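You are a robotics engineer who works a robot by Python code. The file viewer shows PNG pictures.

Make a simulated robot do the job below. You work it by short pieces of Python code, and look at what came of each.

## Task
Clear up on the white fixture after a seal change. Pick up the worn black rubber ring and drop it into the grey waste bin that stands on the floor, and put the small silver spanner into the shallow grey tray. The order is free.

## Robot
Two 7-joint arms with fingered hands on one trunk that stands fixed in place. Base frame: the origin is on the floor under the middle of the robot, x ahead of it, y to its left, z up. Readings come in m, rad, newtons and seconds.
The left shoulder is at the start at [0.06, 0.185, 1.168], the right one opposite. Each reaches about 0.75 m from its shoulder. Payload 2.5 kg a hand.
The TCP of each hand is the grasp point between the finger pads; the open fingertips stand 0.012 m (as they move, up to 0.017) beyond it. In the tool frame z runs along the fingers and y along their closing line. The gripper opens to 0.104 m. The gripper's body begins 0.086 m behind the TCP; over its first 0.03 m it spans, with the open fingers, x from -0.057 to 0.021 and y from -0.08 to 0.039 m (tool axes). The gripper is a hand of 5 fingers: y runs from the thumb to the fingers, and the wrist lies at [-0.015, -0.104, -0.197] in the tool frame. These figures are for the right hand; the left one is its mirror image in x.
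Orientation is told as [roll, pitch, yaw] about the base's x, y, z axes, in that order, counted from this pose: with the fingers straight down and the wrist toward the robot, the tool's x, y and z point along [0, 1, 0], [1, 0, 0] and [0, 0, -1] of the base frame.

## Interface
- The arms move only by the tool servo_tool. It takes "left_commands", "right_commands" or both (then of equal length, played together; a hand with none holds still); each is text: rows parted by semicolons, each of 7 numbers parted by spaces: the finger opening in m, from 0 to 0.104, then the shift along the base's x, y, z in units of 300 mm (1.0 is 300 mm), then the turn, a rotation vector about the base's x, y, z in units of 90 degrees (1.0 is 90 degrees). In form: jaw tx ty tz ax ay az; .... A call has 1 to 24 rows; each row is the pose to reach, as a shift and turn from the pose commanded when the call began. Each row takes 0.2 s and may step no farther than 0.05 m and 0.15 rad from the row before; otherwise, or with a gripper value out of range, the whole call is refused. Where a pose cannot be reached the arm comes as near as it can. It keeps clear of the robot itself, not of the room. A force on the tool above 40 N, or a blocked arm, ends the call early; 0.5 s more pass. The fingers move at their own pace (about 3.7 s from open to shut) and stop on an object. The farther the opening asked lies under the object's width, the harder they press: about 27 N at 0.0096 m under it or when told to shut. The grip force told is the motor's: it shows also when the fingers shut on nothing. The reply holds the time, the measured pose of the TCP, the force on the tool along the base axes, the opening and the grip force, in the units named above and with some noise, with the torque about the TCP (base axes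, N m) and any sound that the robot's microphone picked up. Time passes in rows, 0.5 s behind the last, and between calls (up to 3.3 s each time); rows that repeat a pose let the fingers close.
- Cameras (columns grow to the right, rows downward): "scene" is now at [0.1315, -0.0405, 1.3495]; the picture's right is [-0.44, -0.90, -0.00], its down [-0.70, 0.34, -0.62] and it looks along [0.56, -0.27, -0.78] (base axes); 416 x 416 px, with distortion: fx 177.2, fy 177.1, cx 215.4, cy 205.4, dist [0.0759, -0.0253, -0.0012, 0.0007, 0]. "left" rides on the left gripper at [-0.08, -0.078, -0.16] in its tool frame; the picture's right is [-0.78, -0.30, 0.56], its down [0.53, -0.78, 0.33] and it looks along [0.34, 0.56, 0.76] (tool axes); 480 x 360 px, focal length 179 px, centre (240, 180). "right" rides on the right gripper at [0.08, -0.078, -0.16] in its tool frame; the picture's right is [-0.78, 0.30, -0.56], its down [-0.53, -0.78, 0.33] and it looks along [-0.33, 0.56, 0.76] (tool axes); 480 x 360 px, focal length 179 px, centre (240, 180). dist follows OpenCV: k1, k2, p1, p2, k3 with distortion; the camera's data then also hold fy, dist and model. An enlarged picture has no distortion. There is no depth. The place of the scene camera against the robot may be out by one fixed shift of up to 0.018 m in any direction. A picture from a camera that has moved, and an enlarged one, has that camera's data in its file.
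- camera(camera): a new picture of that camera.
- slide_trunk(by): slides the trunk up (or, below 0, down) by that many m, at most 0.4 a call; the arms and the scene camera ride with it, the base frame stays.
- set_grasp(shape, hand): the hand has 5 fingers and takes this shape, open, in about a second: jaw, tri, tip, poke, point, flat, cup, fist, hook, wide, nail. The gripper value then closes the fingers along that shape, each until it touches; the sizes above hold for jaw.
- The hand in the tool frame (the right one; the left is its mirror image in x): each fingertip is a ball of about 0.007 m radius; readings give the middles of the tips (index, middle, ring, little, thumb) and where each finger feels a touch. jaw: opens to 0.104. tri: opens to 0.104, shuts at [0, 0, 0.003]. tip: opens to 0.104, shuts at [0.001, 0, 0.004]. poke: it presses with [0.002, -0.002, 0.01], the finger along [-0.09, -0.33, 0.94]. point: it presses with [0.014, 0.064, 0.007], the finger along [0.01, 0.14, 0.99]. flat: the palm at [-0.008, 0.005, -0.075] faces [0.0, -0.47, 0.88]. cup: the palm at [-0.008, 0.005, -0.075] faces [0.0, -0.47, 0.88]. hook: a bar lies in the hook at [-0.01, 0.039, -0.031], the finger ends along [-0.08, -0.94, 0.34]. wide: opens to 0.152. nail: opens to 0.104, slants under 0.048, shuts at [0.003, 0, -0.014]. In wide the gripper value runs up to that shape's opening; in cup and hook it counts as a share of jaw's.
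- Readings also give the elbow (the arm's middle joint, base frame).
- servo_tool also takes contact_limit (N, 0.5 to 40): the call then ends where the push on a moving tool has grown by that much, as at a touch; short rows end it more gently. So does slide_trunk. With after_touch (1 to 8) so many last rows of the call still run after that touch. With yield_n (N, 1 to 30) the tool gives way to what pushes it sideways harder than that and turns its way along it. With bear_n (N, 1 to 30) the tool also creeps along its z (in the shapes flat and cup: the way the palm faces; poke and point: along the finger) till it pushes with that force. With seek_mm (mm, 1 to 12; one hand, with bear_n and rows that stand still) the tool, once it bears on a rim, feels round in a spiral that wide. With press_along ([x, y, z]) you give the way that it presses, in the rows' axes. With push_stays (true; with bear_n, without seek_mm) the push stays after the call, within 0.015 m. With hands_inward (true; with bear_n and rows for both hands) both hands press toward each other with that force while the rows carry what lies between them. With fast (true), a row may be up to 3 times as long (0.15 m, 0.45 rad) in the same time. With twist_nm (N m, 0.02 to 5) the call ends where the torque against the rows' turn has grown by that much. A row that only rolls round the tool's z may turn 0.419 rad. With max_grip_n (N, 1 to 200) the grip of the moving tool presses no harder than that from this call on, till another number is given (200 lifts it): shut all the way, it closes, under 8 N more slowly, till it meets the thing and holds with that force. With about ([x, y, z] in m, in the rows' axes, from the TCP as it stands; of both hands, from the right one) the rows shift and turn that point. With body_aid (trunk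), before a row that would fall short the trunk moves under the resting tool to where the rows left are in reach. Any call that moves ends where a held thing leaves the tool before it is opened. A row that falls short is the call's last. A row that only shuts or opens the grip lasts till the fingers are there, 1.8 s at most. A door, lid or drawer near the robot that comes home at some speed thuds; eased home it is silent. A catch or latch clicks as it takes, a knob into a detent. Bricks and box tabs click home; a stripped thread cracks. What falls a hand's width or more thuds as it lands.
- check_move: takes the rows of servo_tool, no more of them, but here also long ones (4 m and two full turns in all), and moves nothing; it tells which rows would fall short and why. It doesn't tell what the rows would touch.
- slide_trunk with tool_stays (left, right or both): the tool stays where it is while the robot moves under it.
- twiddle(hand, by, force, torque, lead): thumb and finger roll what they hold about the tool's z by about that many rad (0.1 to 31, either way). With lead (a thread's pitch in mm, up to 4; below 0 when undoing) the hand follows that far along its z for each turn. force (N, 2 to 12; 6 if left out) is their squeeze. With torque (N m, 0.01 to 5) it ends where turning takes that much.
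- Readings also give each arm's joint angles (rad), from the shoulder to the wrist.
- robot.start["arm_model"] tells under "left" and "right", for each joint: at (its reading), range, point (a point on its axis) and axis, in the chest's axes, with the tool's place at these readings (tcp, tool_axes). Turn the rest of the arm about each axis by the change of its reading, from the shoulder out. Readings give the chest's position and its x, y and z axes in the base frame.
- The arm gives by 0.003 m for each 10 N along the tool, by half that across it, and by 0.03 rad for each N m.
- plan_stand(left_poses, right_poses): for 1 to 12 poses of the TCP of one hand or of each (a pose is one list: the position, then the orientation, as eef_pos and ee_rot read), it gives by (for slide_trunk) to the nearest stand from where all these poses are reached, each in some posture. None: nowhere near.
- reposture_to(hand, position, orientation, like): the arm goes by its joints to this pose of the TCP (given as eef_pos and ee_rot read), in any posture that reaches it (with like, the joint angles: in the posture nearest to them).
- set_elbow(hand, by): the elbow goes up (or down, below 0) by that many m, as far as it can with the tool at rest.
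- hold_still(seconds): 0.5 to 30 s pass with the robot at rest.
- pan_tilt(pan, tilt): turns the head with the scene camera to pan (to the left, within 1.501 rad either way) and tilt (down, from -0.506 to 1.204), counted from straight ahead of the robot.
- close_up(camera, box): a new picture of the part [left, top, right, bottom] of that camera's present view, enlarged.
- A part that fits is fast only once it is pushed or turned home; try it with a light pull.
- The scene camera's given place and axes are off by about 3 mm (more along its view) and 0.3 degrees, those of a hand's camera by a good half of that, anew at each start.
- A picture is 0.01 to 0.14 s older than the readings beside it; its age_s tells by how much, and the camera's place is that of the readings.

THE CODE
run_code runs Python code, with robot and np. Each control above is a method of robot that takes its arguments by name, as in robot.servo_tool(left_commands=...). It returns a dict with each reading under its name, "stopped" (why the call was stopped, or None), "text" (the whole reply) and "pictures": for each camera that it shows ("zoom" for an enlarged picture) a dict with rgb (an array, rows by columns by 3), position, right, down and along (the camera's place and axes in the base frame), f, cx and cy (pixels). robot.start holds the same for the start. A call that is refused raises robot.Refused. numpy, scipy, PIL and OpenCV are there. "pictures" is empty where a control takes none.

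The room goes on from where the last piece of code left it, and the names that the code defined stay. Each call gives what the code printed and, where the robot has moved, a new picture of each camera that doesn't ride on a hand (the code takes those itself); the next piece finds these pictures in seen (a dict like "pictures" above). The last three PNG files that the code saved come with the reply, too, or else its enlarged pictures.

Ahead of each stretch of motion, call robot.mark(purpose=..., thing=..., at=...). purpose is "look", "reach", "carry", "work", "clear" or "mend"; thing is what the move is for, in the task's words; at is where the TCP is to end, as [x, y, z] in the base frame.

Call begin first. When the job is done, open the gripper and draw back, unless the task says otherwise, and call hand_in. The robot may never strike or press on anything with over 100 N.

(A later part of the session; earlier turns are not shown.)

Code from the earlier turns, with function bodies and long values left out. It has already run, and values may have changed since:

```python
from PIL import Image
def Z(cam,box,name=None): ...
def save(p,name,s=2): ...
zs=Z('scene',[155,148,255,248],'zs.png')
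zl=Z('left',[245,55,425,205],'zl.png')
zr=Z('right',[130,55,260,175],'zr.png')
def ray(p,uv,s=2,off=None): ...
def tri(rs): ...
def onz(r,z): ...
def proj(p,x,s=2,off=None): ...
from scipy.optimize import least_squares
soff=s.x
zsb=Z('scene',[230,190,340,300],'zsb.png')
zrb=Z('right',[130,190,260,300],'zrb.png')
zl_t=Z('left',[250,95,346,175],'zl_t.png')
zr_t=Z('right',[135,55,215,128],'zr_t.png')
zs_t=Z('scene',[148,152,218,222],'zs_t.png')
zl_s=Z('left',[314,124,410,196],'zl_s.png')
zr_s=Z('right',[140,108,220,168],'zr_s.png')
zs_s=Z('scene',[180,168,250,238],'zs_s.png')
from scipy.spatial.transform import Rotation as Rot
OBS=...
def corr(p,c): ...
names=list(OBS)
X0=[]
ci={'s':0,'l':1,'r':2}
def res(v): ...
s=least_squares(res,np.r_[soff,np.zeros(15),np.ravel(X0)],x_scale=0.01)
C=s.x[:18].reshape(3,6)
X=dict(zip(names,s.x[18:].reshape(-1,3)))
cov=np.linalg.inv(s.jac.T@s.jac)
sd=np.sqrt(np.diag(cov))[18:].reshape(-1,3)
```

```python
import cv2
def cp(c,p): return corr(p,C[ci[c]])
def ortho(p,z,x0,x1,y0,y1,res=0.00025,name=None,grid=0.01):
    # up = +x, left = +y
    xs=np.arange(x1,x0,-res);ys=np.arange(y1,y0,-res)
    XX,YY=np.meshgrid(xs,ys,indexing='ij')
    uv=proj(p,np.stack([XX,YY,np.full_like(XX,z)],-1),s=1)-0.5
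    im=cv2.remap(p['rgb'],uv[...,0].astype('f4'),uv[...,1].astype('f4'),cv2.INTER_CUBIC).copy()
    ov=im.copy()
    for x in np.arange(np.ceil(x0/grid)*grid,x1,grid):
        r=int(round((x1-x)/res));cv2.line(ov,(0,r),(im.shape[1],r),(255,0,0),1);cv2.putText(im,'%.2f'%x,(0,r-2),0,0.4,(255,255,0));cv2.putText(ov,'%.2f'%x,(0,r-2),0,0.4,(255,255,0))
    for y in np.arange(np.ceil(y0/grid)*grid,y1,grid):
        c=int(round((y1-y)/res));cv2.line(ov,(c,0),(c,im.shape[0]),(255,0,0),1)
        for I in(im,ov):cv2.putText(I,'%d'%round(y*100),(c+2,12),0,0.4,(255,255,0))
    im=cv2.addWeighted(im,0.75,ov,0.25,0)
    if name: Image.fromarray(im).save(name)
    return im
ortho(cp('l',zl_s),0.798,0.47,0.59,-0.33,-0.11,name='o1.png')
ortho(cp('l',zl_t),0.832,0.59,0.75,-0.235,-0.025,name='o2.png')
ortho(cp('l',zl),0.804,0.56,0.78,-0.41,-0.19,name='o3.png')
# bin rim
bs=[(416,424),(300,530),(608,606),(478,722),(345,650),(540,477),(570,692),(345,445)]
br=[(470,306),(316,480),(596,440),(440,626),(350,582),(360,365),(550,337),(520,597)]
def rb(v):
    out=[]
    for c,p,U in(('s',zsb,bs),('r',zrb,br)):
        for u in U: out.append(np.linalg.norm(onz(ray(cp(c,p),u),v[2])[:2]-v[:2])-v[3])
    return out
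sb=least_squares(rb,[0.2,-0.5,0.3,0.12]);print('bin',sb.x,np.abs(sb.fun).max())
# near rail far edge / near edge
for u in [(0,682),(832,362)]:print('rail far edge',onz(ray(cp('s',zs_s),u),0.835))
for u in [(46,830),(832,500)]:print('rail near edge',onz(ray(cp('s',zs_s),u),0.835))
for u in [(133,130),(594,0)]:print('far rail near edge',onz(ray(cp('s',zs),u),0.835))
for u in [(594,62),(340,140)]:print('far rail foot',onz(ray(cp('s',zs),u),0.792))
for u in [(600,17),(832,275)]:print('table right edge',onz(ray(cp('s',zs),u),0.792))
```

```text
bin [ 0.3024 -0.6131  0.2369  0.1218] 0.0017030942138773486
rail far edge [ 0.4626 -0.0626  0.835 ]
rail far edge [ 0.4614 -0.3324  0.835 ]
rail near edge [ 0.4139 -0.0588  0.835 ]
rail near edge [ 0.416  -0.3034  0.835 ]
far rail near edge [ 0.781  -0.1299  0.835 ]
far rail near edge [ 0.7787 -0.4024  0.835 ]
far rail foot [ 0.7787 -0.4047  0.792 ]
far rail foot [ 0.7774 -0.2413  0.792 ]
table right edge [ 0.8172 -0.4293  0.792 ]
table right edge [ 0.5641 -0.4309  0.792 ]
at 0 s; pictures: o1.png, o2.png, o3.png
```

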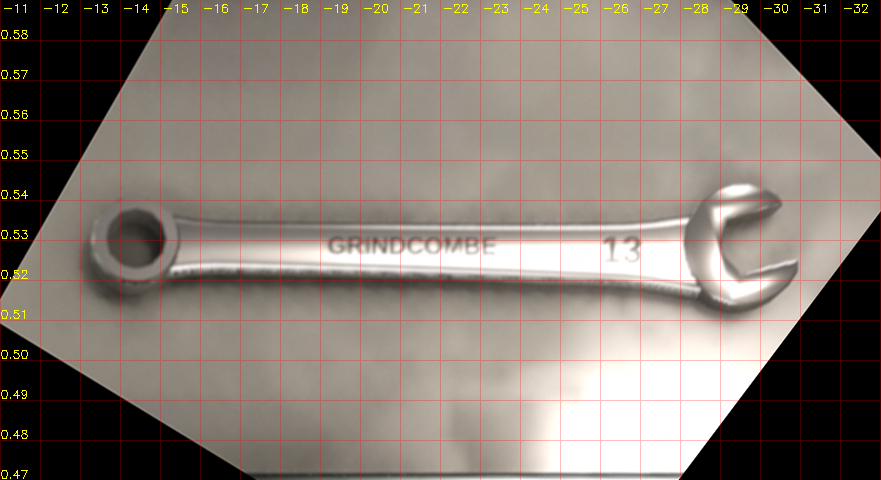

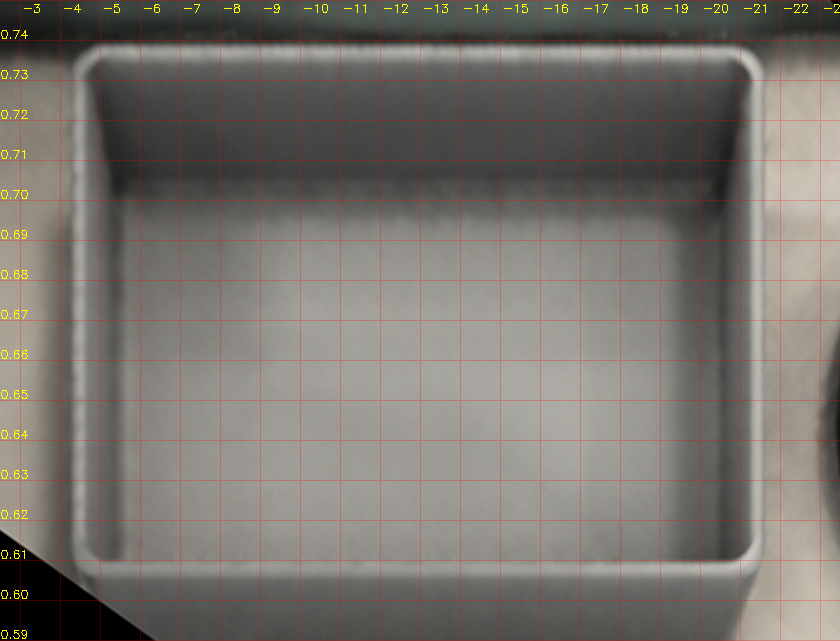

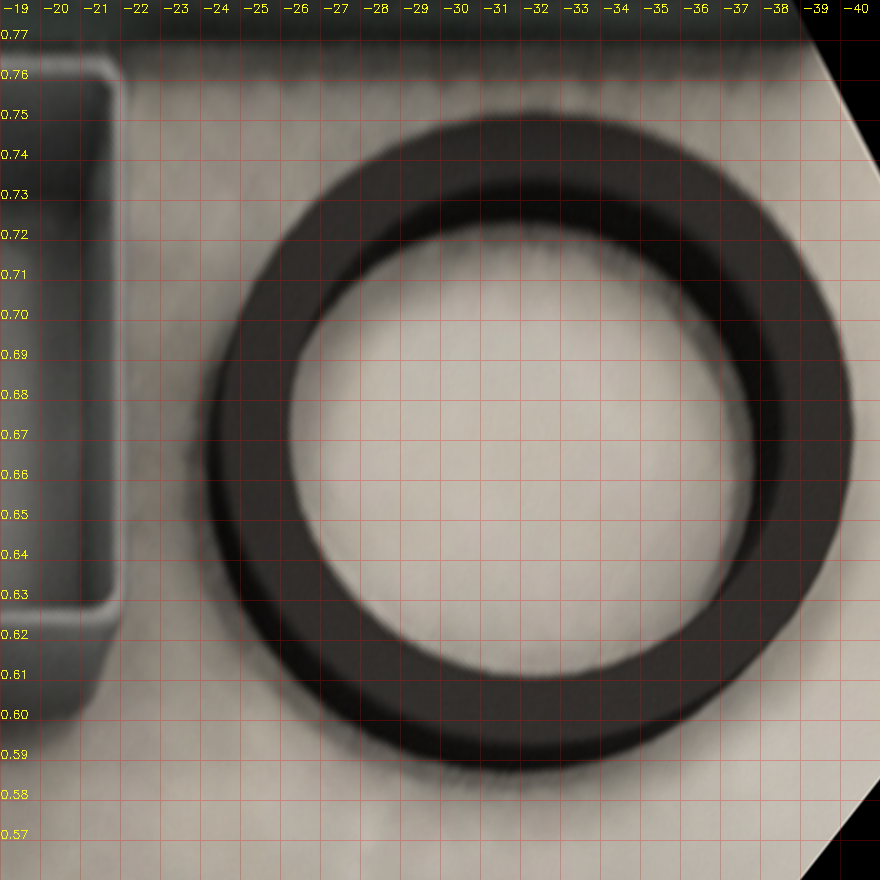

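```python
# bin bottom (inside floor outline) on z~0.004
pts=[onz(ray(cp('r',zrb),u),0.004)[:2] for u in [(400,356),(440,377),(464,435),(450,500),(410,548),(360,566)]]+[onz(ray(cp('s',zsb),u),0.004)[:2] for u in [(340,566),(400,582),(450,635),(467,690)]]
pts=np.array(pts)
f=least_squares(lambda v:np.linalg.norm(pts-v[:2],axis=1)-v[2],[0.3,-0.6,0.1]);print('bin floor',f.x,np.abs(f.fun).max())
def R_of(rpy): return Rot.from_euler('xyz',rpy)
T0=np.array([[0,1,0],[1,0,0],[0,0,-1.]]).T
for name,pos,rpy in [('sp',[0.528,-0.225,0.785],[0,0,0]),('ring',[0.602,-0.324,0.805],[0,0,0]),('ring-20',[0.607,-0.30,0.805],[0,0,-0.35]),
   ('tray0',[0.672,-0.13,0.79],[0,0,0.62]),('tray10',[0.672,-0.13,0.79],[0,-0.17,0.62]),('tray15',[0.672,-0.13,0.79],[0,-0.26,0.62]),('tray20',[0.672,-0.13,0.79],[0,-0.35,0.62]),
   ('tray-0',[0.672,-0.13,0.79],[0,0,-0.62]),('tray-10',[0.672,-0.13,0.79],[0,-0.17,-0.62]),
   ('bin.5',[0.245,-0.573,0.5],[0,0,-0.6]),('bin.4',[0.245,-0.573,0.4],[0,0,-0.6])]:
    r=robot.plan_stand(right_poses=[pos+rpy]);print(name,r['text'])
a=Z('right',[0,0,200,150],'a.png');b=Z('left',[20,40,300,250],'b.png');c=Z('scene',[0,130,190,320],'c.png')
```

```text
bin floor [ 0.2974 -0.5978  0.0971] 0.003987937386645837
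sp by: 0.0
ring by: -0.1
ring-20 by: -0.1
tray0 by: None
tray10 by: None
tray15 by: -0.2
tray20 by: -0.2
tray-0 by: None
tray-10 by: None
bin.5 by: -0.3
bin.4 by: -0.4
at 0 s; pictures: scene, a.png, b.png, c.png
```

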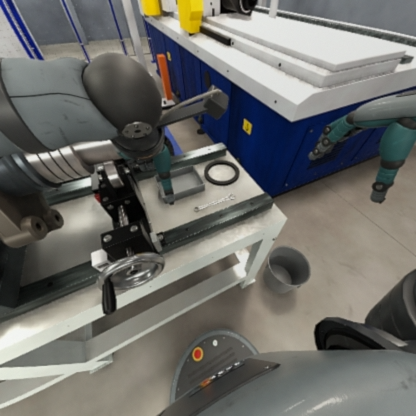

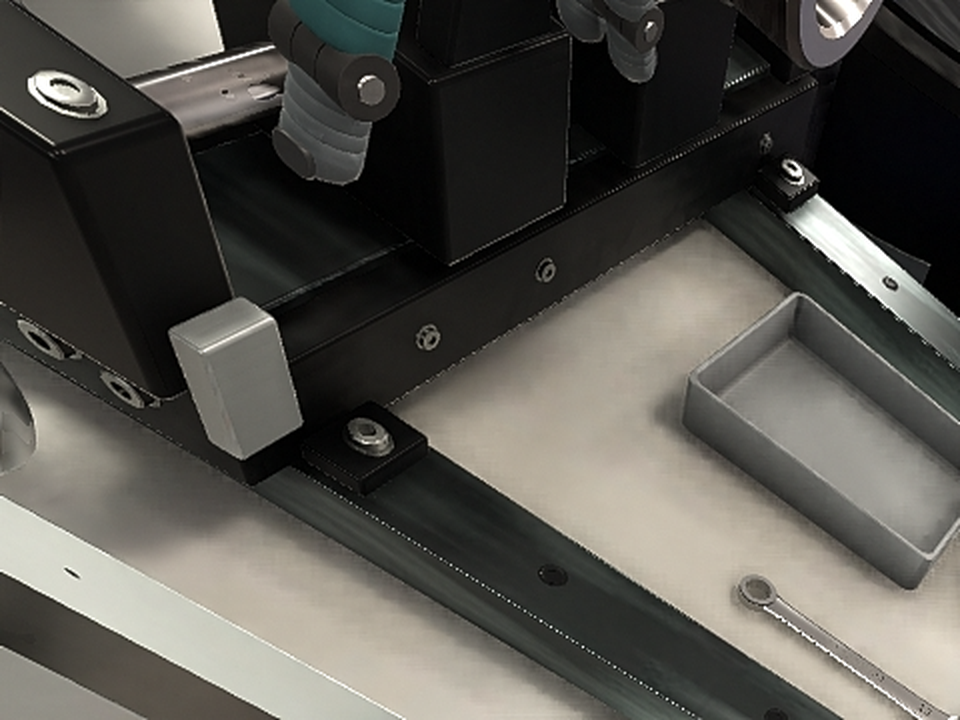

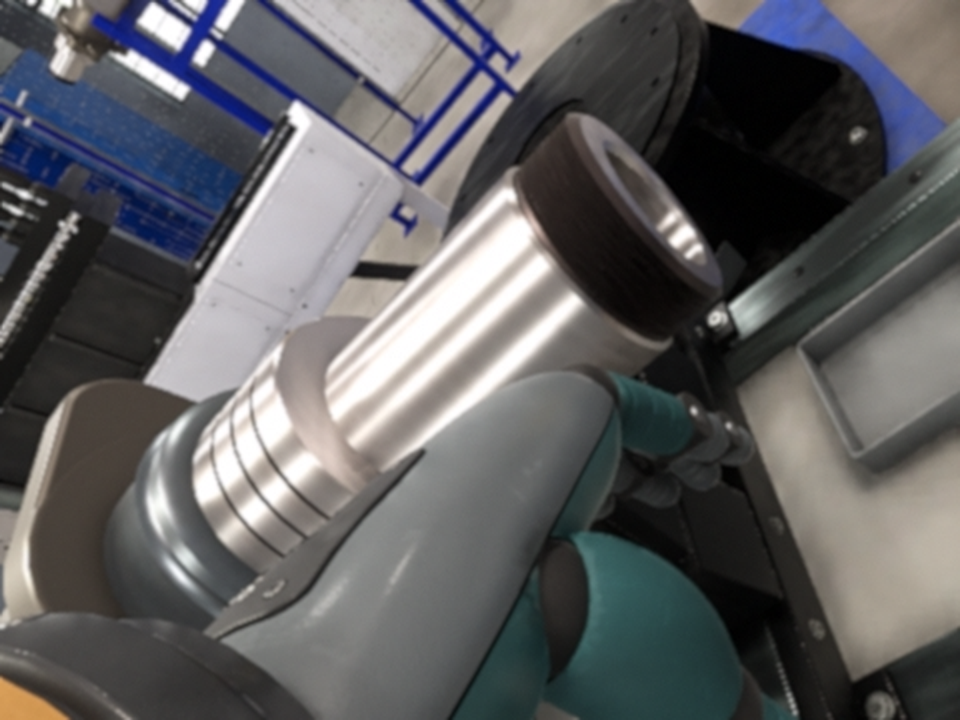

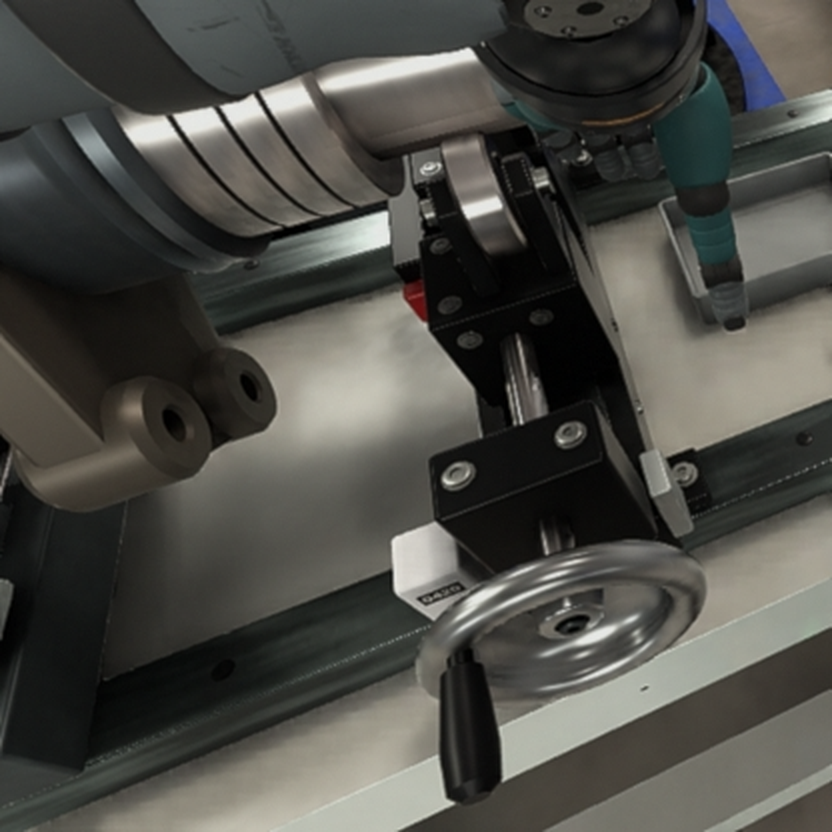

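```python
def onx(r,x):
    o,d=r;return o+d*(x-o[0])/d[0]
def ony(r,y):
    o,d=r;return o+d*(y-o[1])/d[1]
print('cyl end',onx(ray(cp('l',b),(652,200)),0.621),tri([ray(cp('l',b),(652,200)),ray(cp('r',a),(848,-15))]))
print('bolt block',tri([ray(cp('s',c),(571,434)),ray(cp('r',a),(67,92))]))
print('clamp bolt',tri([ray(cp('s',c),(685,472)),ray(cp('r',a),(367,433))]))
for u in [(172,422),(250,385),(130,380),(0,270)]:
    print(u,[onz(ray(cp('s',c),u),z) for z in (1.15,1.1,1.05,1.0,0.95)])
print('wheel',[onx(ray(cp('s',c),(572,622)),x) for x in (0.3,0.32,0.34)])
d=Z('left',[0,100,160,260],'d.png')
print(robot.start['right_elbow'])
for name,pos,rpy in [('tray12',[0.672,-0.13,0.79],[0,-0.21,0.62]),('tray15 off',[0.66,-0.113,0.79],[0,-0.26,0.62]),('tray25',[0.672,-0.13,0.79],[0,-0.44,0.62]),('tray30',[0.672,-0.13,0.79],[0,-0.52,0.62]),('tray-15',[0.672,-0.13,0.79],[0,-0.26,-0.62]),('tray-20',[0.672,-0.13,0.79],[0,-0.35,-0.62])]:
    r=robot.plan_stand(right_poses=[pos+rpy]);print(name,r['text'])
```

```text
cyl end [ 0.621  -0.073   1.0801] (array([ 0.6405, -0.0661,  1.0619]), [np.float64(6.9), np.float64(6.9)])
bolt block (array([0.3952, 0.039 , 0.9911]), [np.float64(0.2), np.float64(0.2)])
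clamp bolt (array([0.4349, 0.0037, 0.8574]), [np.float64(0.2), np.float64(0.2)])
(172, 422) [array([0.323 , 0.1016, 1.15  ]), array([0.3756, 0.1387, 1.1   ]), array([0.4281, 0.1758, 1.05  ]), array([0.4806, 0.2129, 1.    ]), array([0.5332, 0.25  , 0.95  ])]
(250, 385) [array([0.3276, 0.0832, 1.15  ]), array([0.3814, 0.1152, 1.1   ]), array([0.4351, 0.1473, 1.05  ]), array([0.4889, 0.1793, 1.    ]), array([0.5427, 0.2113, 0.95  ])]
(130, 380) [array([0.3442, 0.1137, 1.15  ]), array([0.4025, 0.1541, 1.1   ]), array([0.4609, 0.1945, 1.05  ]), array([0.5192, 0.2349, 1.    ]), array([0.5776, 0.2753, 0.95  ])]
(0, 270) [array([0.4114, 0.1561, 1.15  ]), array([0.4882, 0.2081, 1.1   ]), array([0.565 , 0.2602, 1.05  ]), array([0.6418, 0.3122, 1.    ]), array([0.7186, 0.3643, 0.95  ])]
wheel [array([0.3   , 0.0554, 0.9908]), array([0.32  , 0.066 , 0.9502]), array([0.34  , 0.0766, 0.9097])]
[-0.0756, -0.4126, 1.2179]
tray12 by: None
tray15 off by: -0.2
tray25 by: -0.2
tray30 by: -0.2
tray-15 by: None
tray-20 by: -0.3
at 0 s; pictures: scene, d.png
```

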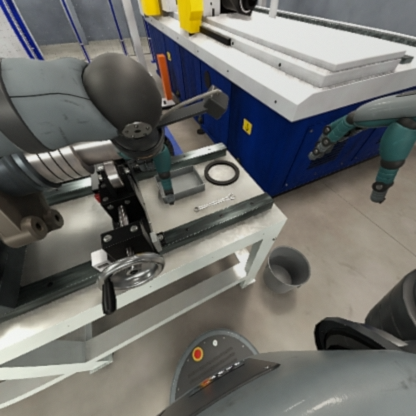

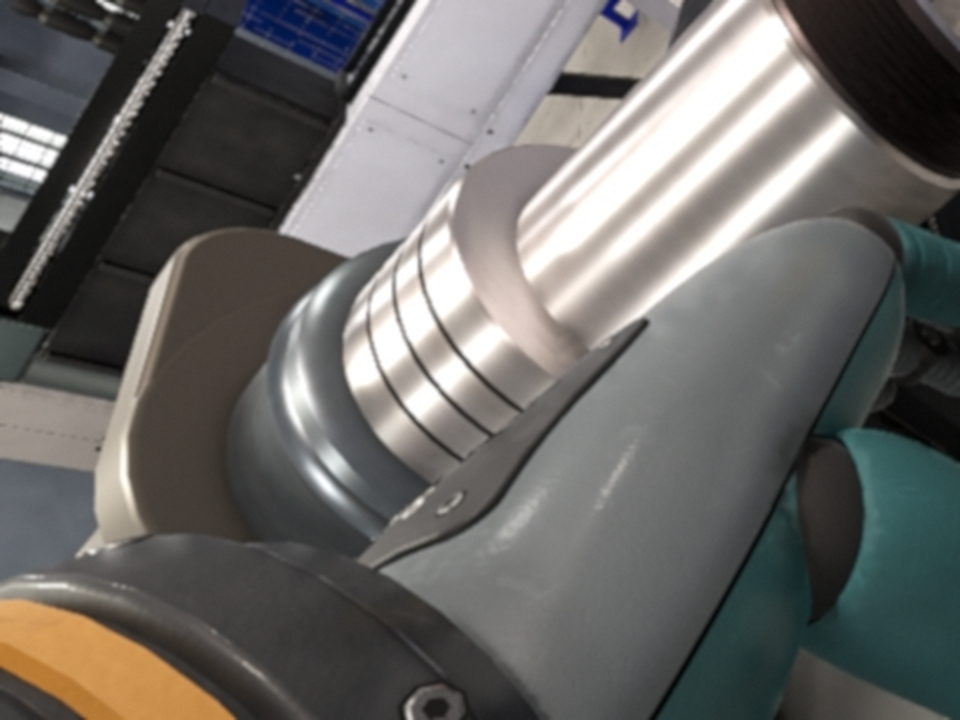

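```python
def show(r,keys=('right_eef_pos','right_ee_rot','right_ft_force','right_wrist_torque','right_gripper_width','right_gripper_force','right_fingertips','right_joint angles','right_elbow','left_eef_pos','left_elbow','left_ft_force','chest position')):
    print('stopped:',r['stopped'],'t',r.get('clock'))
    for k in keys: print('  ',k,r.get(k))
robot.mark(purpose='reach',thing='small silver spanner',at=[0.528,-0.228,0.79])
r=robot.slide_trunk(by=-0.11,tool_stays='left');print(r['text'])
e=r['left_elbow']
if r['stopped'] is None and e[2]>1.17 and e[1]>0.17:
    r=robot.slide_trunk(by=-0.09,tool_stays='left');show(r)
    r=robot.set_grasp(shape='nail',hand='right');print(r['text'])
last=r
```

```text
clock: 2.2
left_eef_pos: [0.4388, -0.0523, 1.0615]
left_ee_rot: [0.001, 0.001, 0.001]
left_ft_force: [-0.4, -0.8, -0.7]
left_wrist_torque: [0.02, -0.01, 0.03]
left_gripper_width: 0.1036
left_gripper_force: 0.2
left_shape: jaw
left_fingertips: [[-0.0058, 0.0585, 0.0033], [0.0106, 0.0593, 0.0038], [0.0281, 0.0596, -0.0004], [0.0431, 0.0572, -0.0195], [-0.0003, -0.0585, 0.0023]]
left_joint angles: [2.121, 0.162, -1.464, 1.548, 1.475, -1.66, 1.377]
left_elbow: [0.289, 0.2089, 1.2003]
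right_eef_pos: [0.2506, -0.3241, 1.0153]
right_ee_rot: [0.0, 0.003, -0.001]
right_ft_force: [0.4, 0.0, -0.5]
right_wrist_torque: [0.01, 0.02, 0.0]
right_gripper_width: 0.1037
right_gripper_force: 0.0
right_shape: jaw
right_fingertips: [[0.0055, 0.058, 0.0026], [-0.0114, 0.0588, 0.0034], [-0.0275, 0.0585, 0.0001], [-0.0433, 0.0571, -0.0187], [-0.0003, -0.0587, 0.0018]]
right_joint angles: [1.328, 2.171, -0.62, 2.374, 2.0, -1.353, 0.384]
right_elbow: [-0.0774, -0.4149, 1.1077]
trunk travel left (down, up): [-0.613, 0.237]
chest position: [0.0021, -0.0034, 1.0591]
chest axes: [[1.0, 0.0, -0.0022], [0.0, 1.0, 0.0019], [0.0022, -0.0019, 1.0]]
head pan, tilt: [-0.45, 0.894]
stopped: None t 4.3
   right_eef_pos [0.2511, -0.3243, 0.9263]
   right_ee_rot [0.0, 0.003, -0.001]
   right_ft_force [-0.6, -0.1, -1.0]
   right_wrist_torque [-0.03, 0.0, -0.02]
   right_gripper_width 0.1037
   right_gripper_force 0.0
   right_fingertips [[0.0055, 0.058, 0.0026], [-0.0114, 0.0588, 0.0034], [-0.0275, 0.0585, 0.0001], [-0.0433, 0.0571, -0.0187], [-0.0003, -0.0587, 0.0018]]
   right_joint angles [1.321, 2.173, -0.618, 2.372, 2.0, -1.347, 0.384]
   right_elbow [-0.0755, -0.4137, 1.0207]
   left_eef_pos [0.439, -0.052, 1.0613]
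   left_elbow [0.263, 0.1847, 1.1457]
   left_ft_force [-0.4, -0.4, -0.7]
   chest position [0.0009, -0.0023, 0.9681]
clock: 5.2
left_eef_pos: [0.4392, -0.0519, 1.0609]
left_ee_rot: [0.001, 0.001, 0.001]
left_ft_force: [-0.2, 0.0, 0.9]
left_wrist_torque: [-0.02, -0.01, -0.02]
left_gripper_width: 0.1036
left_gripper_force: 0.1
left_shape: jaw
left_fingertips: [[-0.0058, 0.0585, 0.0033], [0.0106, 0.0593, 0.0038], [0.0281, 0.0596, -0.0004], [0.0431, 0.0572, -0.0195], [-0.0003, -0.0585, 0.0023]]
left_joint angles: [2.272, 0.068, -1.386, 1.208, 1.557, -1.768, 1.147]
left_elbow: [0.2628, 0.1833, 1.1467]
right_eef_pos: [0.251, -0.3243, 0.9261]
right_ee_rot: [0.0, 0.003, -0.001]
right_ft_force: [-0.3, -0.1, 0.4]
right_wrist_torque: [0.02, -0.01, 0.0]
right_gripper_width: 0.103
right_gripper_force: 0.1
right_shape: nail
right_fingertips: [[0.0012, 0.0578, 0.0032], [-0.0095, -0.0036, -0.0457], [-0.0256, -0.0074, -0.0523], [-0.0365, -0.0091, -0.0564], [-0.0003, -0.0587, 0.0018]]
right_joint angles: [1.323, 2.173, -0.618, 2.374, 2.0, -1.347, 0.384]
right_elbow: [-0.0755, -0.4137, 1.0207]
trunk travel left (down, up): [-0.523, 0.327]
chest position: [0.0009, -0.0023, 0.968]
chest axes: [[1.0, 0.0, -0.002], [0.0, 1.0, 0.0019], [0.002, -0.0019, 1.0]]
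head pan, tilt: [-0.45, 0.894]
at 5 s; pictures: scene
```

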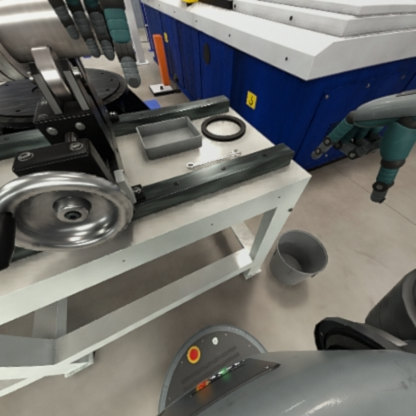

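```python
from scipy.interpolate import PchipInterpolate if False else None
```

```text
Traceback (most recent call last):
  File "code12", line 1
    from scipy.interpolate import PchipInterpolate if False else None
                                                   ^^
SyntaxError: invalid syntax
at 5 s; pictures: none, as the robot has not moved
```

```python
def pose(r): return np.array(r['right_eef_pos']),R_of(r['right_ee_rot'])
def rows_txt(path,p0,R0):
    out=[]
    for g,p,R in path:
        t=(np.asarray(p)-p0)/0.3; a=(R*R0.inv()).as_rotvec()/(np.pi/2)
        out.append('%.4f %.5f %.5f %.5f %.5f %.5f %.5f'%(g,*t,*a))
    return '; '.join(out)
p0,R0=pose(last)
path=[(0.03,[0.528,-0.228,0.85],R_of([0,0,0])),(0.03,[0.528,-0.228,0.785],R_of([0,0,0])),(0.03,[0.528,-0.228,0.86],R_of([0,0,0])),
(0.03,[0.675,-0.135,0.86],R_of([0,-0.26,0.585])),(0.03,[0.675,-0.135,0.79],R_of([0,-0.26,0.585])),(0.03,[0.675,-0.135,0.79],R_of([0,-0.2,0.585])),(0.03,[0.675,-0.135,0.79],R_of([0,-0.15,0.585])),(0.03,[0.675,-0.135,0.79],R_of([0,-0.1,0.585]))]
print(robot.check_move(right_commands=rows_txt(path,p0,R0))['text'])
s2=Z('scene',[130,85,300,200],'s2.png')
r2f=robot.camera(camera='right')['pictures']['right'];save(r2f,'r2f.png')
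s2b=Z('scene',[235,160,345,295],'s2b.png')
```

```text
every row is in reach
right fingertips at the last pose, as now bent (base frame): [[0.722, -0.101, 0.793], [0.672, -0.146, 0.836], [0.678, -0.162, 0.841], [0.683, -0.173, 0.846], [0.626, -0.166, 0.782]]
at 5 s; pictures: scene, s2.png, r2f.png, s2b.png
```

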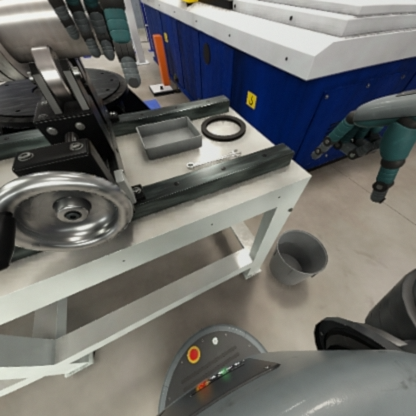

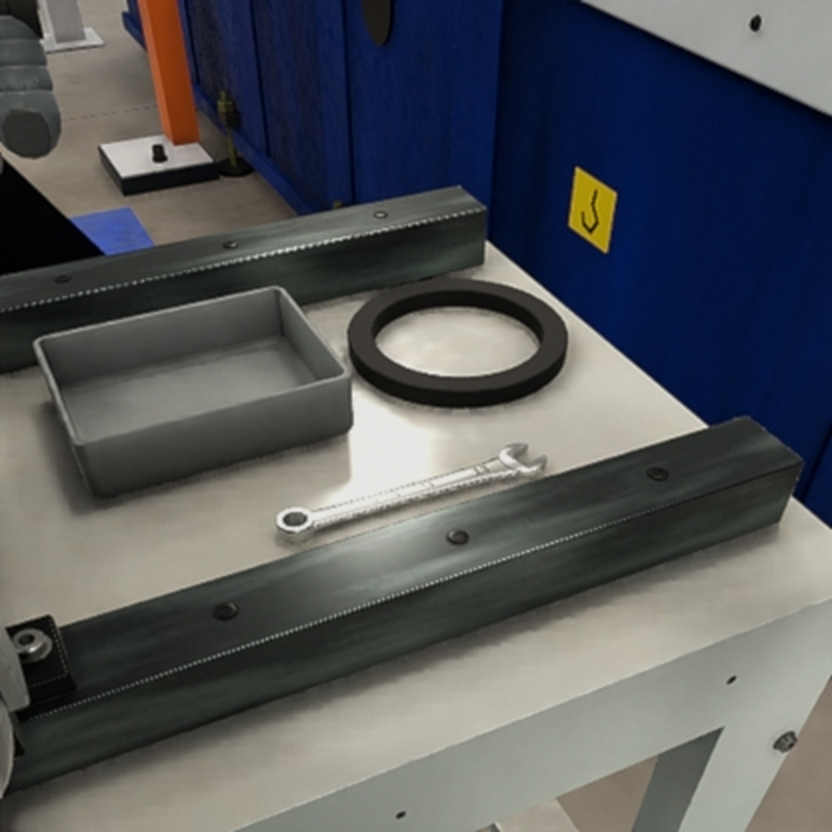

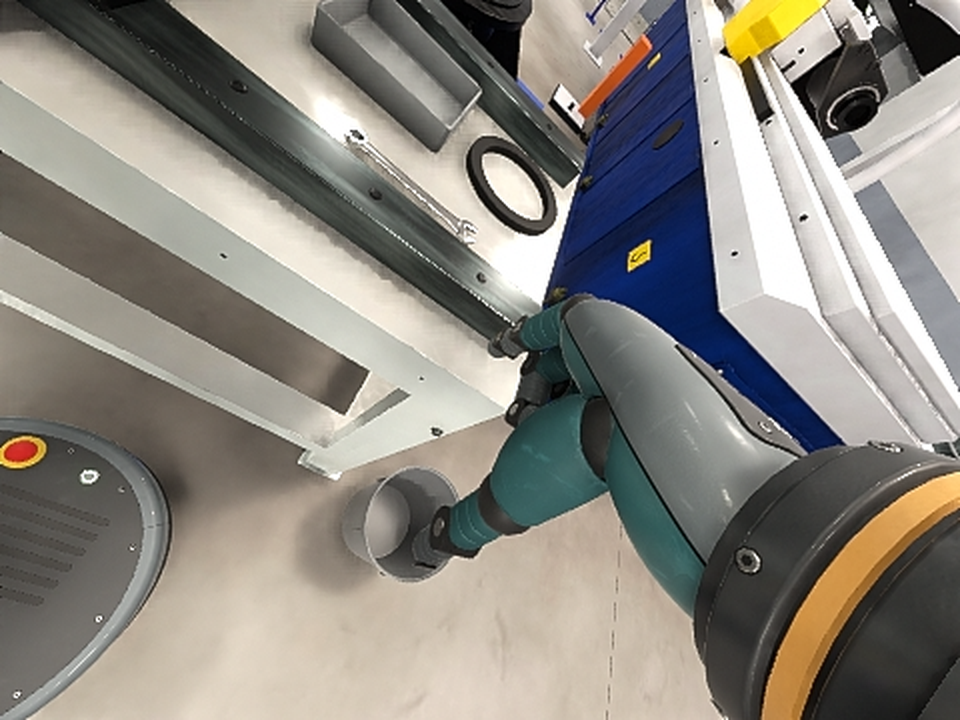

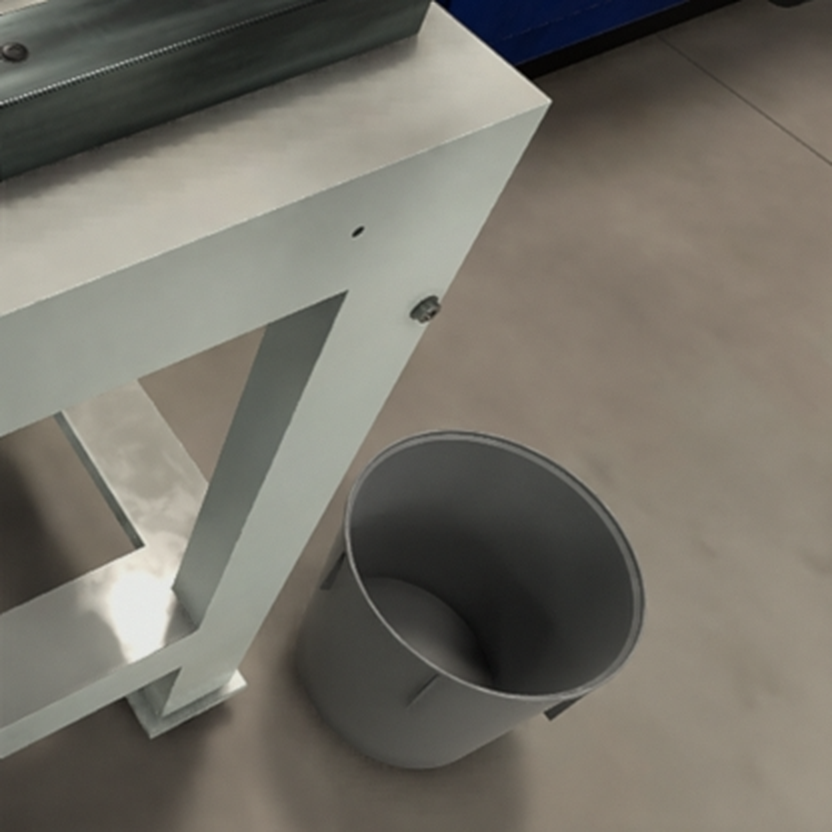

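```python
add={'spring':[('s',s2,(295,519))],'boltN1':[('s',s2,(225,611)),('r',r2f,(239,86))],'boltN2':[('s',s2,(457,537)),('r',r2f,(375,193))],'boltN3':[('s',s2,(658,473)),('r',r2f,(481,278))],
'boltF1':[('s',s2,(63,279))],'boltF2':[('s',s2,(231,244))],'boltF3':[('s',s2,(381,214))],
'trayFR':[('s',s2,(279,288))],'trayNR':[('s',s2,(347,374))],'trayNL':[('s',s2,(79,443))],'trayFL':[('s',s2,(36,342))],
'tcorner':[('s',s2b,(551,101))],'hole':[('s',s2b,(358,231)),('s',s2,(732,680))],'inner':[('s',s2b,(348,291))],'foot1':[('s',s2b,(151,737))],'foot2':[('s',s2b,(246,684))],'railb':[('s',s2b,(418,35))],'inner2':[('s',s2b,(198,630))]}
for k,v in add.items(): OBS[k]+=v
def BA():
    global s,C,X
    s=least_squares(res,np.r_[C.ravel(),np.ravel([X[n] for n in names])],x_scale=0.01,loss='soft_l1')
    C=s.x[:18].reshape(3,6);X=dict(zip(names,s.x[18:].reshape(-1,3)))
    print(C,s.cost,len(s.fun)-len(s.x))
    for n in names:print(n,X[n])
BA()
bs2=[(450,431),(345,525),(645,605),(542,698),(400,640),(570,476),(612,670),(385,450)]
def rb(v):
    out=[]
    for c_,p,U in(('s',zsb,bs),('r',zrb,br),('s',s2b,bs2)):
        for u in U: out.append(np.linalg.norm(onz(ray(cp(c_,p),u),v[2])[:2]-v[:2])-v[3])
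    return out
sb=least_squares(rb,[0.3,-0.6,0.25,0.12]);print('bin',sb.x,np.abs(sb.fun).max())

from scipy.special import comb
def bez(P,t):
    P=np.asarray(P,float);n=len(P)-1
    return sum(comb(n,i)*(t**i*(1-t)**(n-i))[:,None]*P[i] for i in range(n+1))
def ease(t): return t*t*(3-2*t)
def curve(P,Ra,Rb,g,n,rot=(0,1)):
    T=np.linspace(0,1,400);Q=bez(P,T);L=np.r_[0,np.cumsum(np.linalg.norm(np.diff(Q,axis=0),axis=1))]
    u=np.arange(1,n+1)/n;sL=ease(u)*L[-1]
    pts=np.stack([np.interp(sL,L,Q[:,k]) for k in range(3)],1)
    w=(Rb*Ra.inv()).as_rotvec()
    ur=ease(np.clip((u-rot[0])/(rot[1]-rot[0]),0,1))
    G=[g]*n if np.isscalar(g) else g
    return [(G[i],pts[i],Rot.from_rotvec(w*ur[i])*Ra) for i in range(n)]
def go(path,**kw):
    global last
    p0,R0=cmd
    r=robot.servo_tool(right_commands=rows_txt(path,p0,R0),**kw)
    last=r
    if r['stopped'] is None and 'bear_n' not in kw: cmd[:]=[np.array(path[-1][1]),path[-1][2]]
    else: cmd[:]=[np.array(r['right_eef_pos']),R_of(r['right_ee_rot'])]
    return r
cmd=list(pose(last))
I0=R_of([0,0,0])
tgt=np.array([0.528,-0.226,0.835])
path=curve([cmd[0],[0.40,-0.27,0.935],[0.528,-0.226,0.94],tgt],cmd[1],I0,0.025,14)
print(np.array([p for _,p,_ in path]))
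print(robot.check_move(right_commands=rows_txt(path,*cmd))['text'])
```

```text
[[ 0.0027  0.0042 -0.0197 -0.0002  0.0025  0.0021]
 [-0.0006 -0.0001  0.0003 -0.0018  0.0009 -0.0002]
 [ 0.0005 -0.0001 -0.001  -0.0079 -0.0046 -0.0008]] 23.839197893378014 104
spring [ 0.5243 -0.1464  0.8094]
13 [ 0.5236 -0.2659  0.8053]
G [ 0.5244 -0.1956  0.806 ]
tipA [ 0.5346 -0.3047  0.8065]
tipB [ 0.5203 -0.3087  0.8061]
boltN2 [ 0.4342 -0.2023  0.8441]
boltN1 [ 0.4346 -0.0825  0.8442]
boltN3 [ 0.4344 -0.3224  0.8442]
boltF2 [ 0.7952 -0.2022  0.8441]
boltF3 [ 0.7956 -0.3227  0.8441]
boltF1 [ 0.7945 -0.0823  0.844 ]
trayFR [ 0.7262 -0.2143  0.8387]
trayNR [ 0.6047 -0.2141  0.8387]
trayNL [ 0.6047 -0.0505  0.8387]
trayFL [ 0.7258 -0.0505  0.8387]
tcorner [ 0.3501 -0.426   0.799 ]
hole [ 0.3493 -0.334   0.759 ]
inner [ 0.3505 -0.3463  0.708 ]
foot1 [ 0.3463 -0.3395  0.0091]
foot2 [ 0.3481 -0.4521  0.0089]
railb [ 0.4115 -0.4032  0.799 ]
inner2 [ 0.3544 -0.3509  0.2551]
bin [ 0.3028 -0.6104  0.255   0.1198] 0.0025892537725150516
[[ 0.2557 -0.3226  0.9264]
 [ 0.2689 -0.3178  0.9271]
 [ 0.2891 -0.3105  0.9283]
 [ 0.315  -0.3011  0.9294]
 [ 0.3452 -0.2903  0.9303]
 [ 0.3783 -0.2785  0.9301]
 [ 0.4128 -0.2663  0.9281]
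 [ 0.4469 -0.2542  0.9229]
 [ 0.4786 -0.2432  0.9128]
 [ 0.5043 -0.2342  0.8961]
 [ 0.5201 -0.2287  0.8744]
 [ 0.5264 -0.2265  0.854 ]
 [ 0.5279 -0.226   0.84  ]
 [ 0.528  -0.226   0.835 ]]
every row is in reach
right fingertips at the last pose, as now bent (base frame): [[0.586, -0.224, 0.833], [0.524, -0.234, 0.881], [0.521, -0.25, 0.887], [0.518, -0.262, 0.892], [0.469, -0.225, 0.833]]
at 5 s; pictures: scene
```

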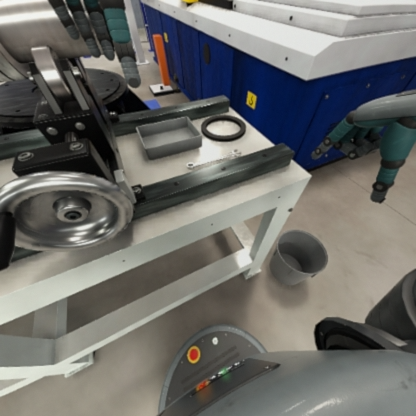

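```python
tgt=np.array([0.524,-0.228,0.828])
robot.mark(purpose='reach',thing='small silver spanner',at=[0.524,-0.228,0.795])
path=curve([cmd[0],[0.40,-0.27,0.935],[0.524,-0.228,0.94],tgt],cmd[1],I0,0.025,15)
r=go(path);show(r)
h1=robot.camera(camera='right')['pictures']['right'];save(h1,'h1.png')
h1z=Z('right',[150,150,310,290],'h1z.png')
s3=Z('scene',[175,100,255,180],'s3.png')
```

```text
stopped: None t 9.7
   right_eef_pos [0.5223, -0.2285, 0.8286]
   right_ee_rot [-0.002, 0.0, -0.001]
   right_ft_force [0.2, -0.8, 0.0]
   right_wrist_torque [-0.01, 0.02, 0.01]
   right_gripper_width 0.0247
   right_gripper_force 0.0
   right_fingertips [[0.0041, 0.0185, -0.0139], [-0.0089, -0.0035, -0.0469], [-0.0251, -0.0066, -0.055], [-0.0366, -0.0083, -0.0618], [0.0031, -0.0201, -0.0154]]
   right_joint angles [-0.74, 2.351, 0.63, 1.772, 1.539, -0.754, 0.93]
   right_elbow [0.2013, -0.3681, 1.1036]
   left_eef_pos [0.4386, -0.0522, 1.0616]
   left_elbow [0.2642, 0.1815, 1.1464]
   left_ft_force [-0.4, -0.6, -0.8]
   chest position [0.0042, -0.0012, 0.9678]
at 10 s; pictures: scene, h1.png, h1z.png, s3.png
```

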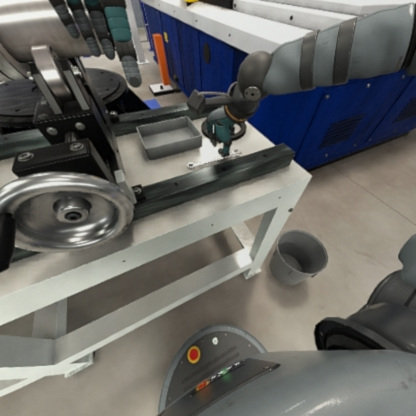

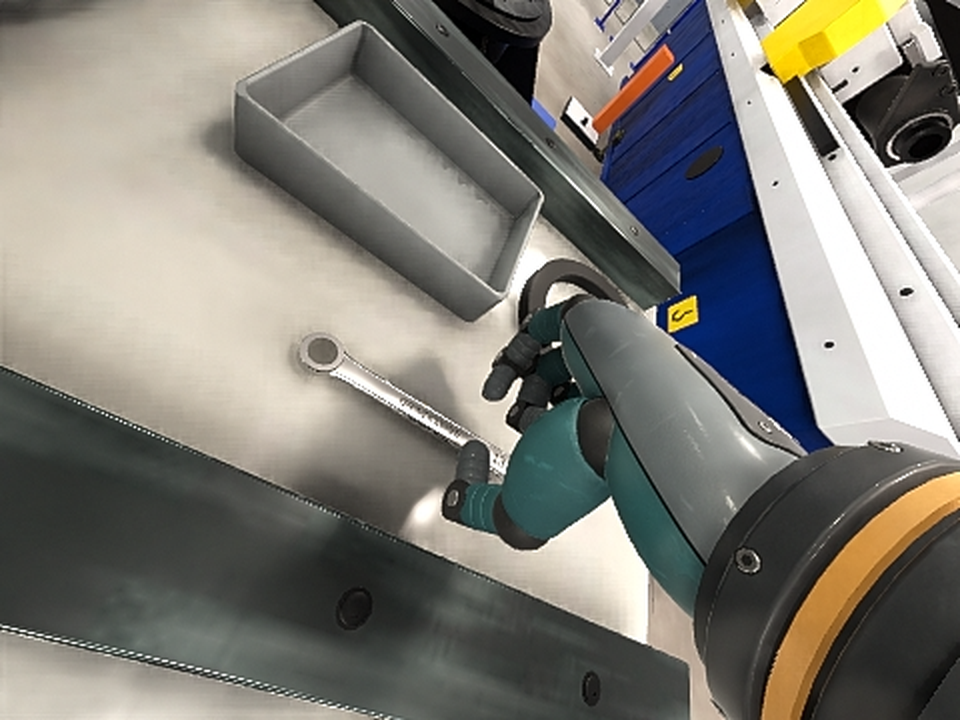

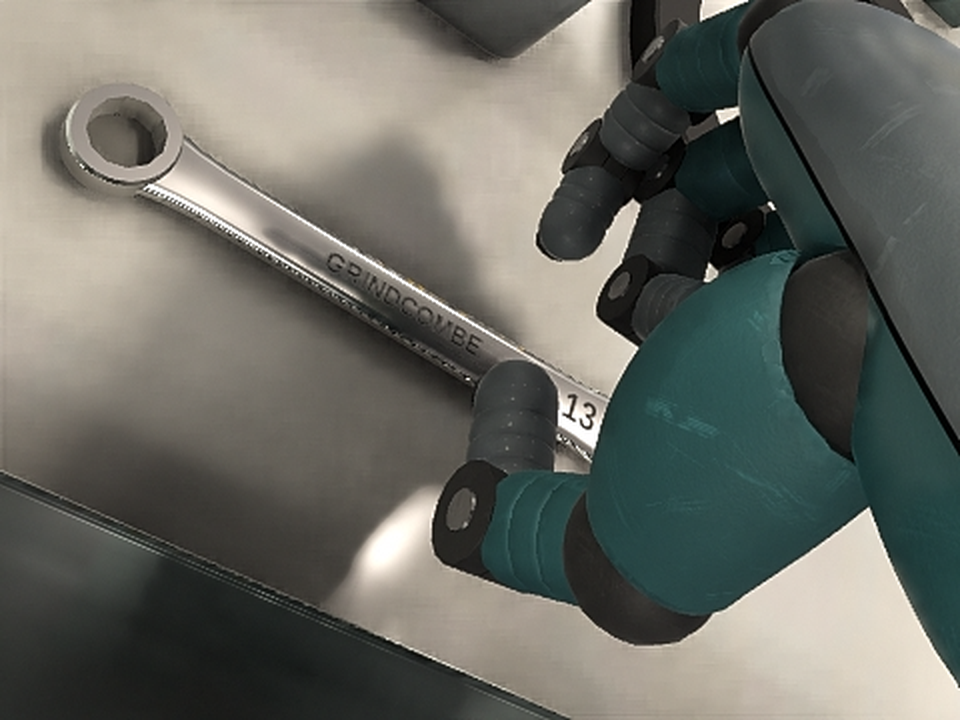

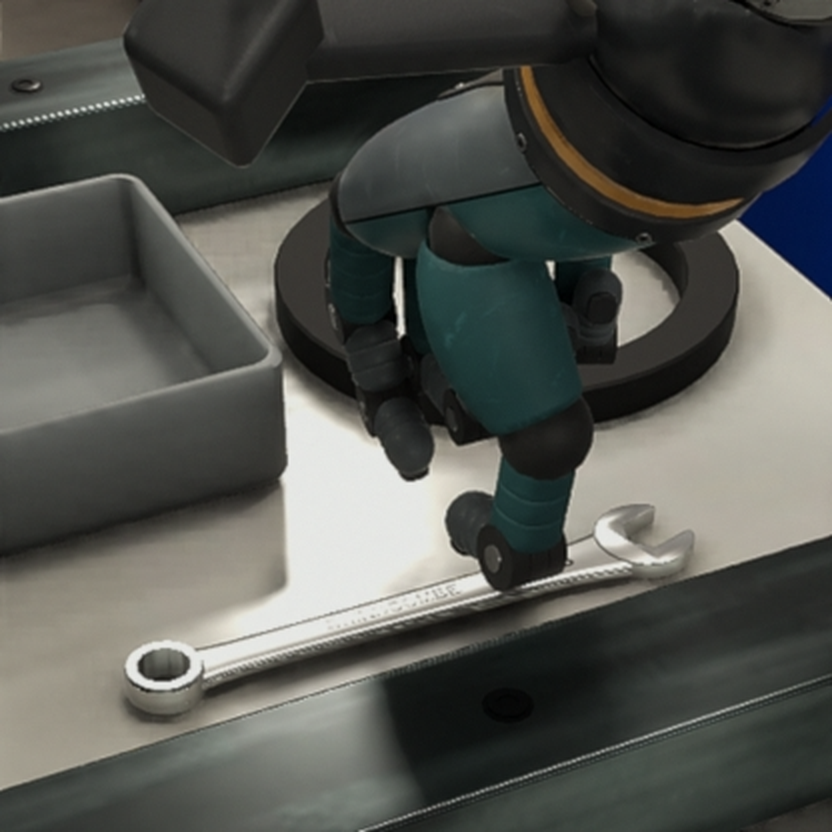

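```python
add={'spring':[('r',h1z,(126,133)),('s',s3,(163,665))],'G':[('r',h1z,(337,265))],'13':[('r',h1z,(580,411))],'boltN2':[('r',h1,(354,609)),('s',s3,(507,704))],'boltN3':[('r',h1,(591,689))],
'boltF1':[('r',h1,(442,29))],'boltF2':[('r',h1,(551,143)),('s',s3,(25,86))],'boltF3':[('r',h1,(634,231))],
'trayFR':[('r',h1,(543,196))],'trayNR':[('r',h1,(502,297))],'trayNL':[('r',h1,(241,86))],'trayFL':[('r',h1,(361,21))],'tipA':[('s',s3,(654,507))],'tipB':[('s',s3,(690,531))]}
for k,v in add.items():
    for c_,p,u in v: print(k,c_,onz(ray(cp(c_,p),u),X[k][2])-X[k])
    OBS[k]+=v
BA()
tcp=np.array(last['right_eef_pos'])
for n,u,v in [('thumb knuckle pin',(460,508),(493,558)),('thumb tip',(517,393),(474,520)),('index tip',(568,233),(410,452)),('thumb mcp',(645,570),(548,440))]:
    x,e=tri([ray(cp('r',h1z),u),ray(cp('s',s3),v)]);print(n,x-tcp,e)
ortho(cp('r',h1z),X['G'][2],0.48,0.57,-0.29,-0.12,res=0.0002,name='o1.png');
```

```text
spring r [-0.0006  0.0013  0.    ]
spring s [0.0005 0.0001 0.    ]
G r [-0.0006  0.0002  0.    ]
13 r [-0.0003  0.      0.    ]
boltN2 r [-0.001   0.0015  0.    ]
boltN2 s [0. 0. 0.]
boltN3 r [-0.0013  0.0009  0.    ]
boltF1 r [0.0014 0.0022 0.    ]
boltF2 r [0.0022 0.0001 0.    ]
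boltF2 s [-0.0008  0.0004  0.    ]
boltF3 r [ 0.0017 -0.0006  0.    ]
trayFR r [ 0.0034 -0.0013  0.    ]
trayNR r [-0.0005  0.0007  0.    ]
trayNL r [0.0012 0.0025 0.    ]
trayFL r [0.0013 0.0037 0.    ]
tipA s [-0.0005  0.0002  0.    ]
tipB s [-0.0007  0.0004  0.    ]
[[ 0.0026  0.0044 -0.0192  0.0007  0.003   0.0031]
 [-0.001   0.0004  0.0003 -0.001   0.0012  0.001 ]
 [ 0.0008 -0.0006 -0.0013 -0.0053 -0.0041  0.0009]] 30.715099293601163 138
spring [ 0.5235 -0.1452  0.8103]
13 [ 0.5229 -0.2645  0.8062]
G [ 0.5233 -0.1945  0.8073]
tipA [ 0.5341 -0.3034  0.8067]
tipB [ 0.5199 -0.3075  0.8061]
boltN2 [ 0.4339 -0.2013  0.8445]
boltN1 [ 0.4342 -0.0816  0.8445]
boltN3 [ 0.434  -0.3212  0.8445]
boltF2 [ 0.7942 -0.2007  0.8444]
boltF3 [ 0.7945 -0.321   0.8445]
boltF1 [ 0.7935 -0.0809  0.8444]
trayFR [ 0.7245 -0.2128  0.8399]
trayNR [ 0.6034 -0.2127  0.8399]
trayNL [ 0.6035 -0.0494  0.8399]
trayFL [ 0.724  -0.0492  0.8399]
tcorner [ 0.3499 -0.4245  0.7997]
hole [ 0.349  -0.3327  0.7597]
inner [ 0.3501 -0.3449  0.709 ]
foot1 [ 0.3457 -0.3373  0.0108]
foot2 [ 0.3477 -0.4498  0.0105]
railb [ 0.4111 -0.4016  0.7997]
inner2 [ 0.3533 -0.3481  0.2596]
thumb knuckle pin [-0.0431  0.0083  0.0211] [np.float64(0.4), np.float64(0.4)]
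thumb tip [-0.0185  0.0013  0.0146] [np.float64(0.6), np.float64(0.6)]
index tip [0.0171 0.0022 0.0145] [np.float64(0.0), np.float64(0.0)]
thumb mcp [-0.0479 -0.0033  0.0541] [np.float64(0.4), np.float64(0.4)]
at 10 s; pictures: o1.png
```

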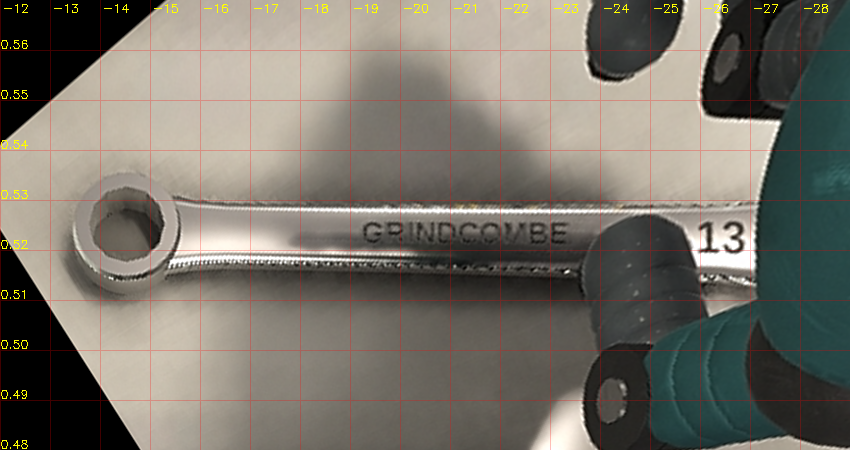

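```python
def line(p1,R1,g,n,**kw): return curve([cmd[0],p1],cmd[1],R1,g,n,**kw)
robot.mark(purpose='reach',thing='small silver spanner',at=[0.524,-0.228,0.794])
r=go(line([0.525,-0.2275,0.799],I0,0.025,5),contact_limit=4);show(r)
r=go([(0.025,cmd[0],cmd[1])]*5,bear_n=3);print(r['text'])
h2z=Z('right',[150,150,310,290],'h2z.png')
```

```text
stopped: None t 11.5
   right_eef_pos [0.5237, -0.2276, 0.7985]
   right_ee_rot [-0.002, 0.0, -0.001]
   right_ft_force [0.4, -0.6, 0.6]
   right_wrist_torque [0.03, 0.01, -0.01]
   right_gripper_width 0.0247
   right_gripper_force 0.0
   right_fingertips [[0.0041, 0.0185, -0.0139], [-0.0089, -0.0035, -0.0469], [-0.0251, -0.0066, -0.055], [-0.0366, -0.0083, -0.0618], [0.0031, -0.0201, -0.0154]]
   right_joint angles [-0.805, 2.363, 0.6, 1.78, 1.443, -0.688, 1.018]
   right_elbow [0.2166, -0.3663, 1.0932]
   left_eef_pos [0.4387, -0.0522, 1.0615]
   left_elbow [0.2642, 0.1815, 1.1464]
   left_ft_force [0.0, 0.3, -0.1]
   chest position [0.0043, -0.0012, 0.9678]
clock: 12.8
left_eef_pos: [0.4387, -0.0522, 1.0616]
left_ee_rot: [0.001, 0.001, 0.0]
left_ft_force: [0.0, -0.3, 0.1]
left_mean force: [-0.22, 0.01, 0.01]
left_wrist_torque: [0.0, 0.0, -0.01]
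left_gripper_width: 0.1036
left_gripper_force: 0.0
left_shape: jaw
left_fingertips: [[-0.0058, 0.0585, 0.0033], [0.0106, 0.0593, 0.0038], [0.0281, 0.0596, -0.0004], [0.0431, 0.0572, -0.0195], [-0.0003, -0.0585, 0.0023]]
left_joint angles: [2.278, 0.066, -1.382, 1.213, 1.559, -1.772, 1.152]
left_elbow: [0.2642, 0.1815, 1.1464]
right_eef_pos: [0.5247, -0.2278, 0.7924]
right_ee_rot: [-0.001, 0.0, -0.001]
right_ft_force: [0.2, 1.3, 0.1]
right_mean force: [0.09, -0.16, -0.11]
right_wrist_torque: [0.03, -0.01, -0.02]
right_gripper_width: 0.0247
right_gripper_force: 0.1
right_shape: nail
right_fingertips: [[0.0041, 0.0185, -0.0139], [-0.0089, -0.0035, -0.0469], [-0.0251, -0.0066, -0.055], [-0.0366, -0.0083, -0.0618], [0.0031, -0.0201, -0.0154]]
right_joint angles: [-0.82, 2.367, 0.597, 1.777, 1.424, -0.677, 1.035]
right_elbow: [0.2177, -0.3658, 1.0906]
right joints allow a turn about the tool's z of: [1.047, -1.396]
trunk travel left (down, up): [-0.523, 0.327]
chest position: [0.0043, -0.0012, 0.9679]
chest axes: [[1.0, 0.0, -0.0038], [0.0, 1.0, 0.0015], [0.0038, -0.0015, 1.0]]
head pan, tilt: [-0.45, 0.894]
at 13 s; pictures: scene, h2z.png
```

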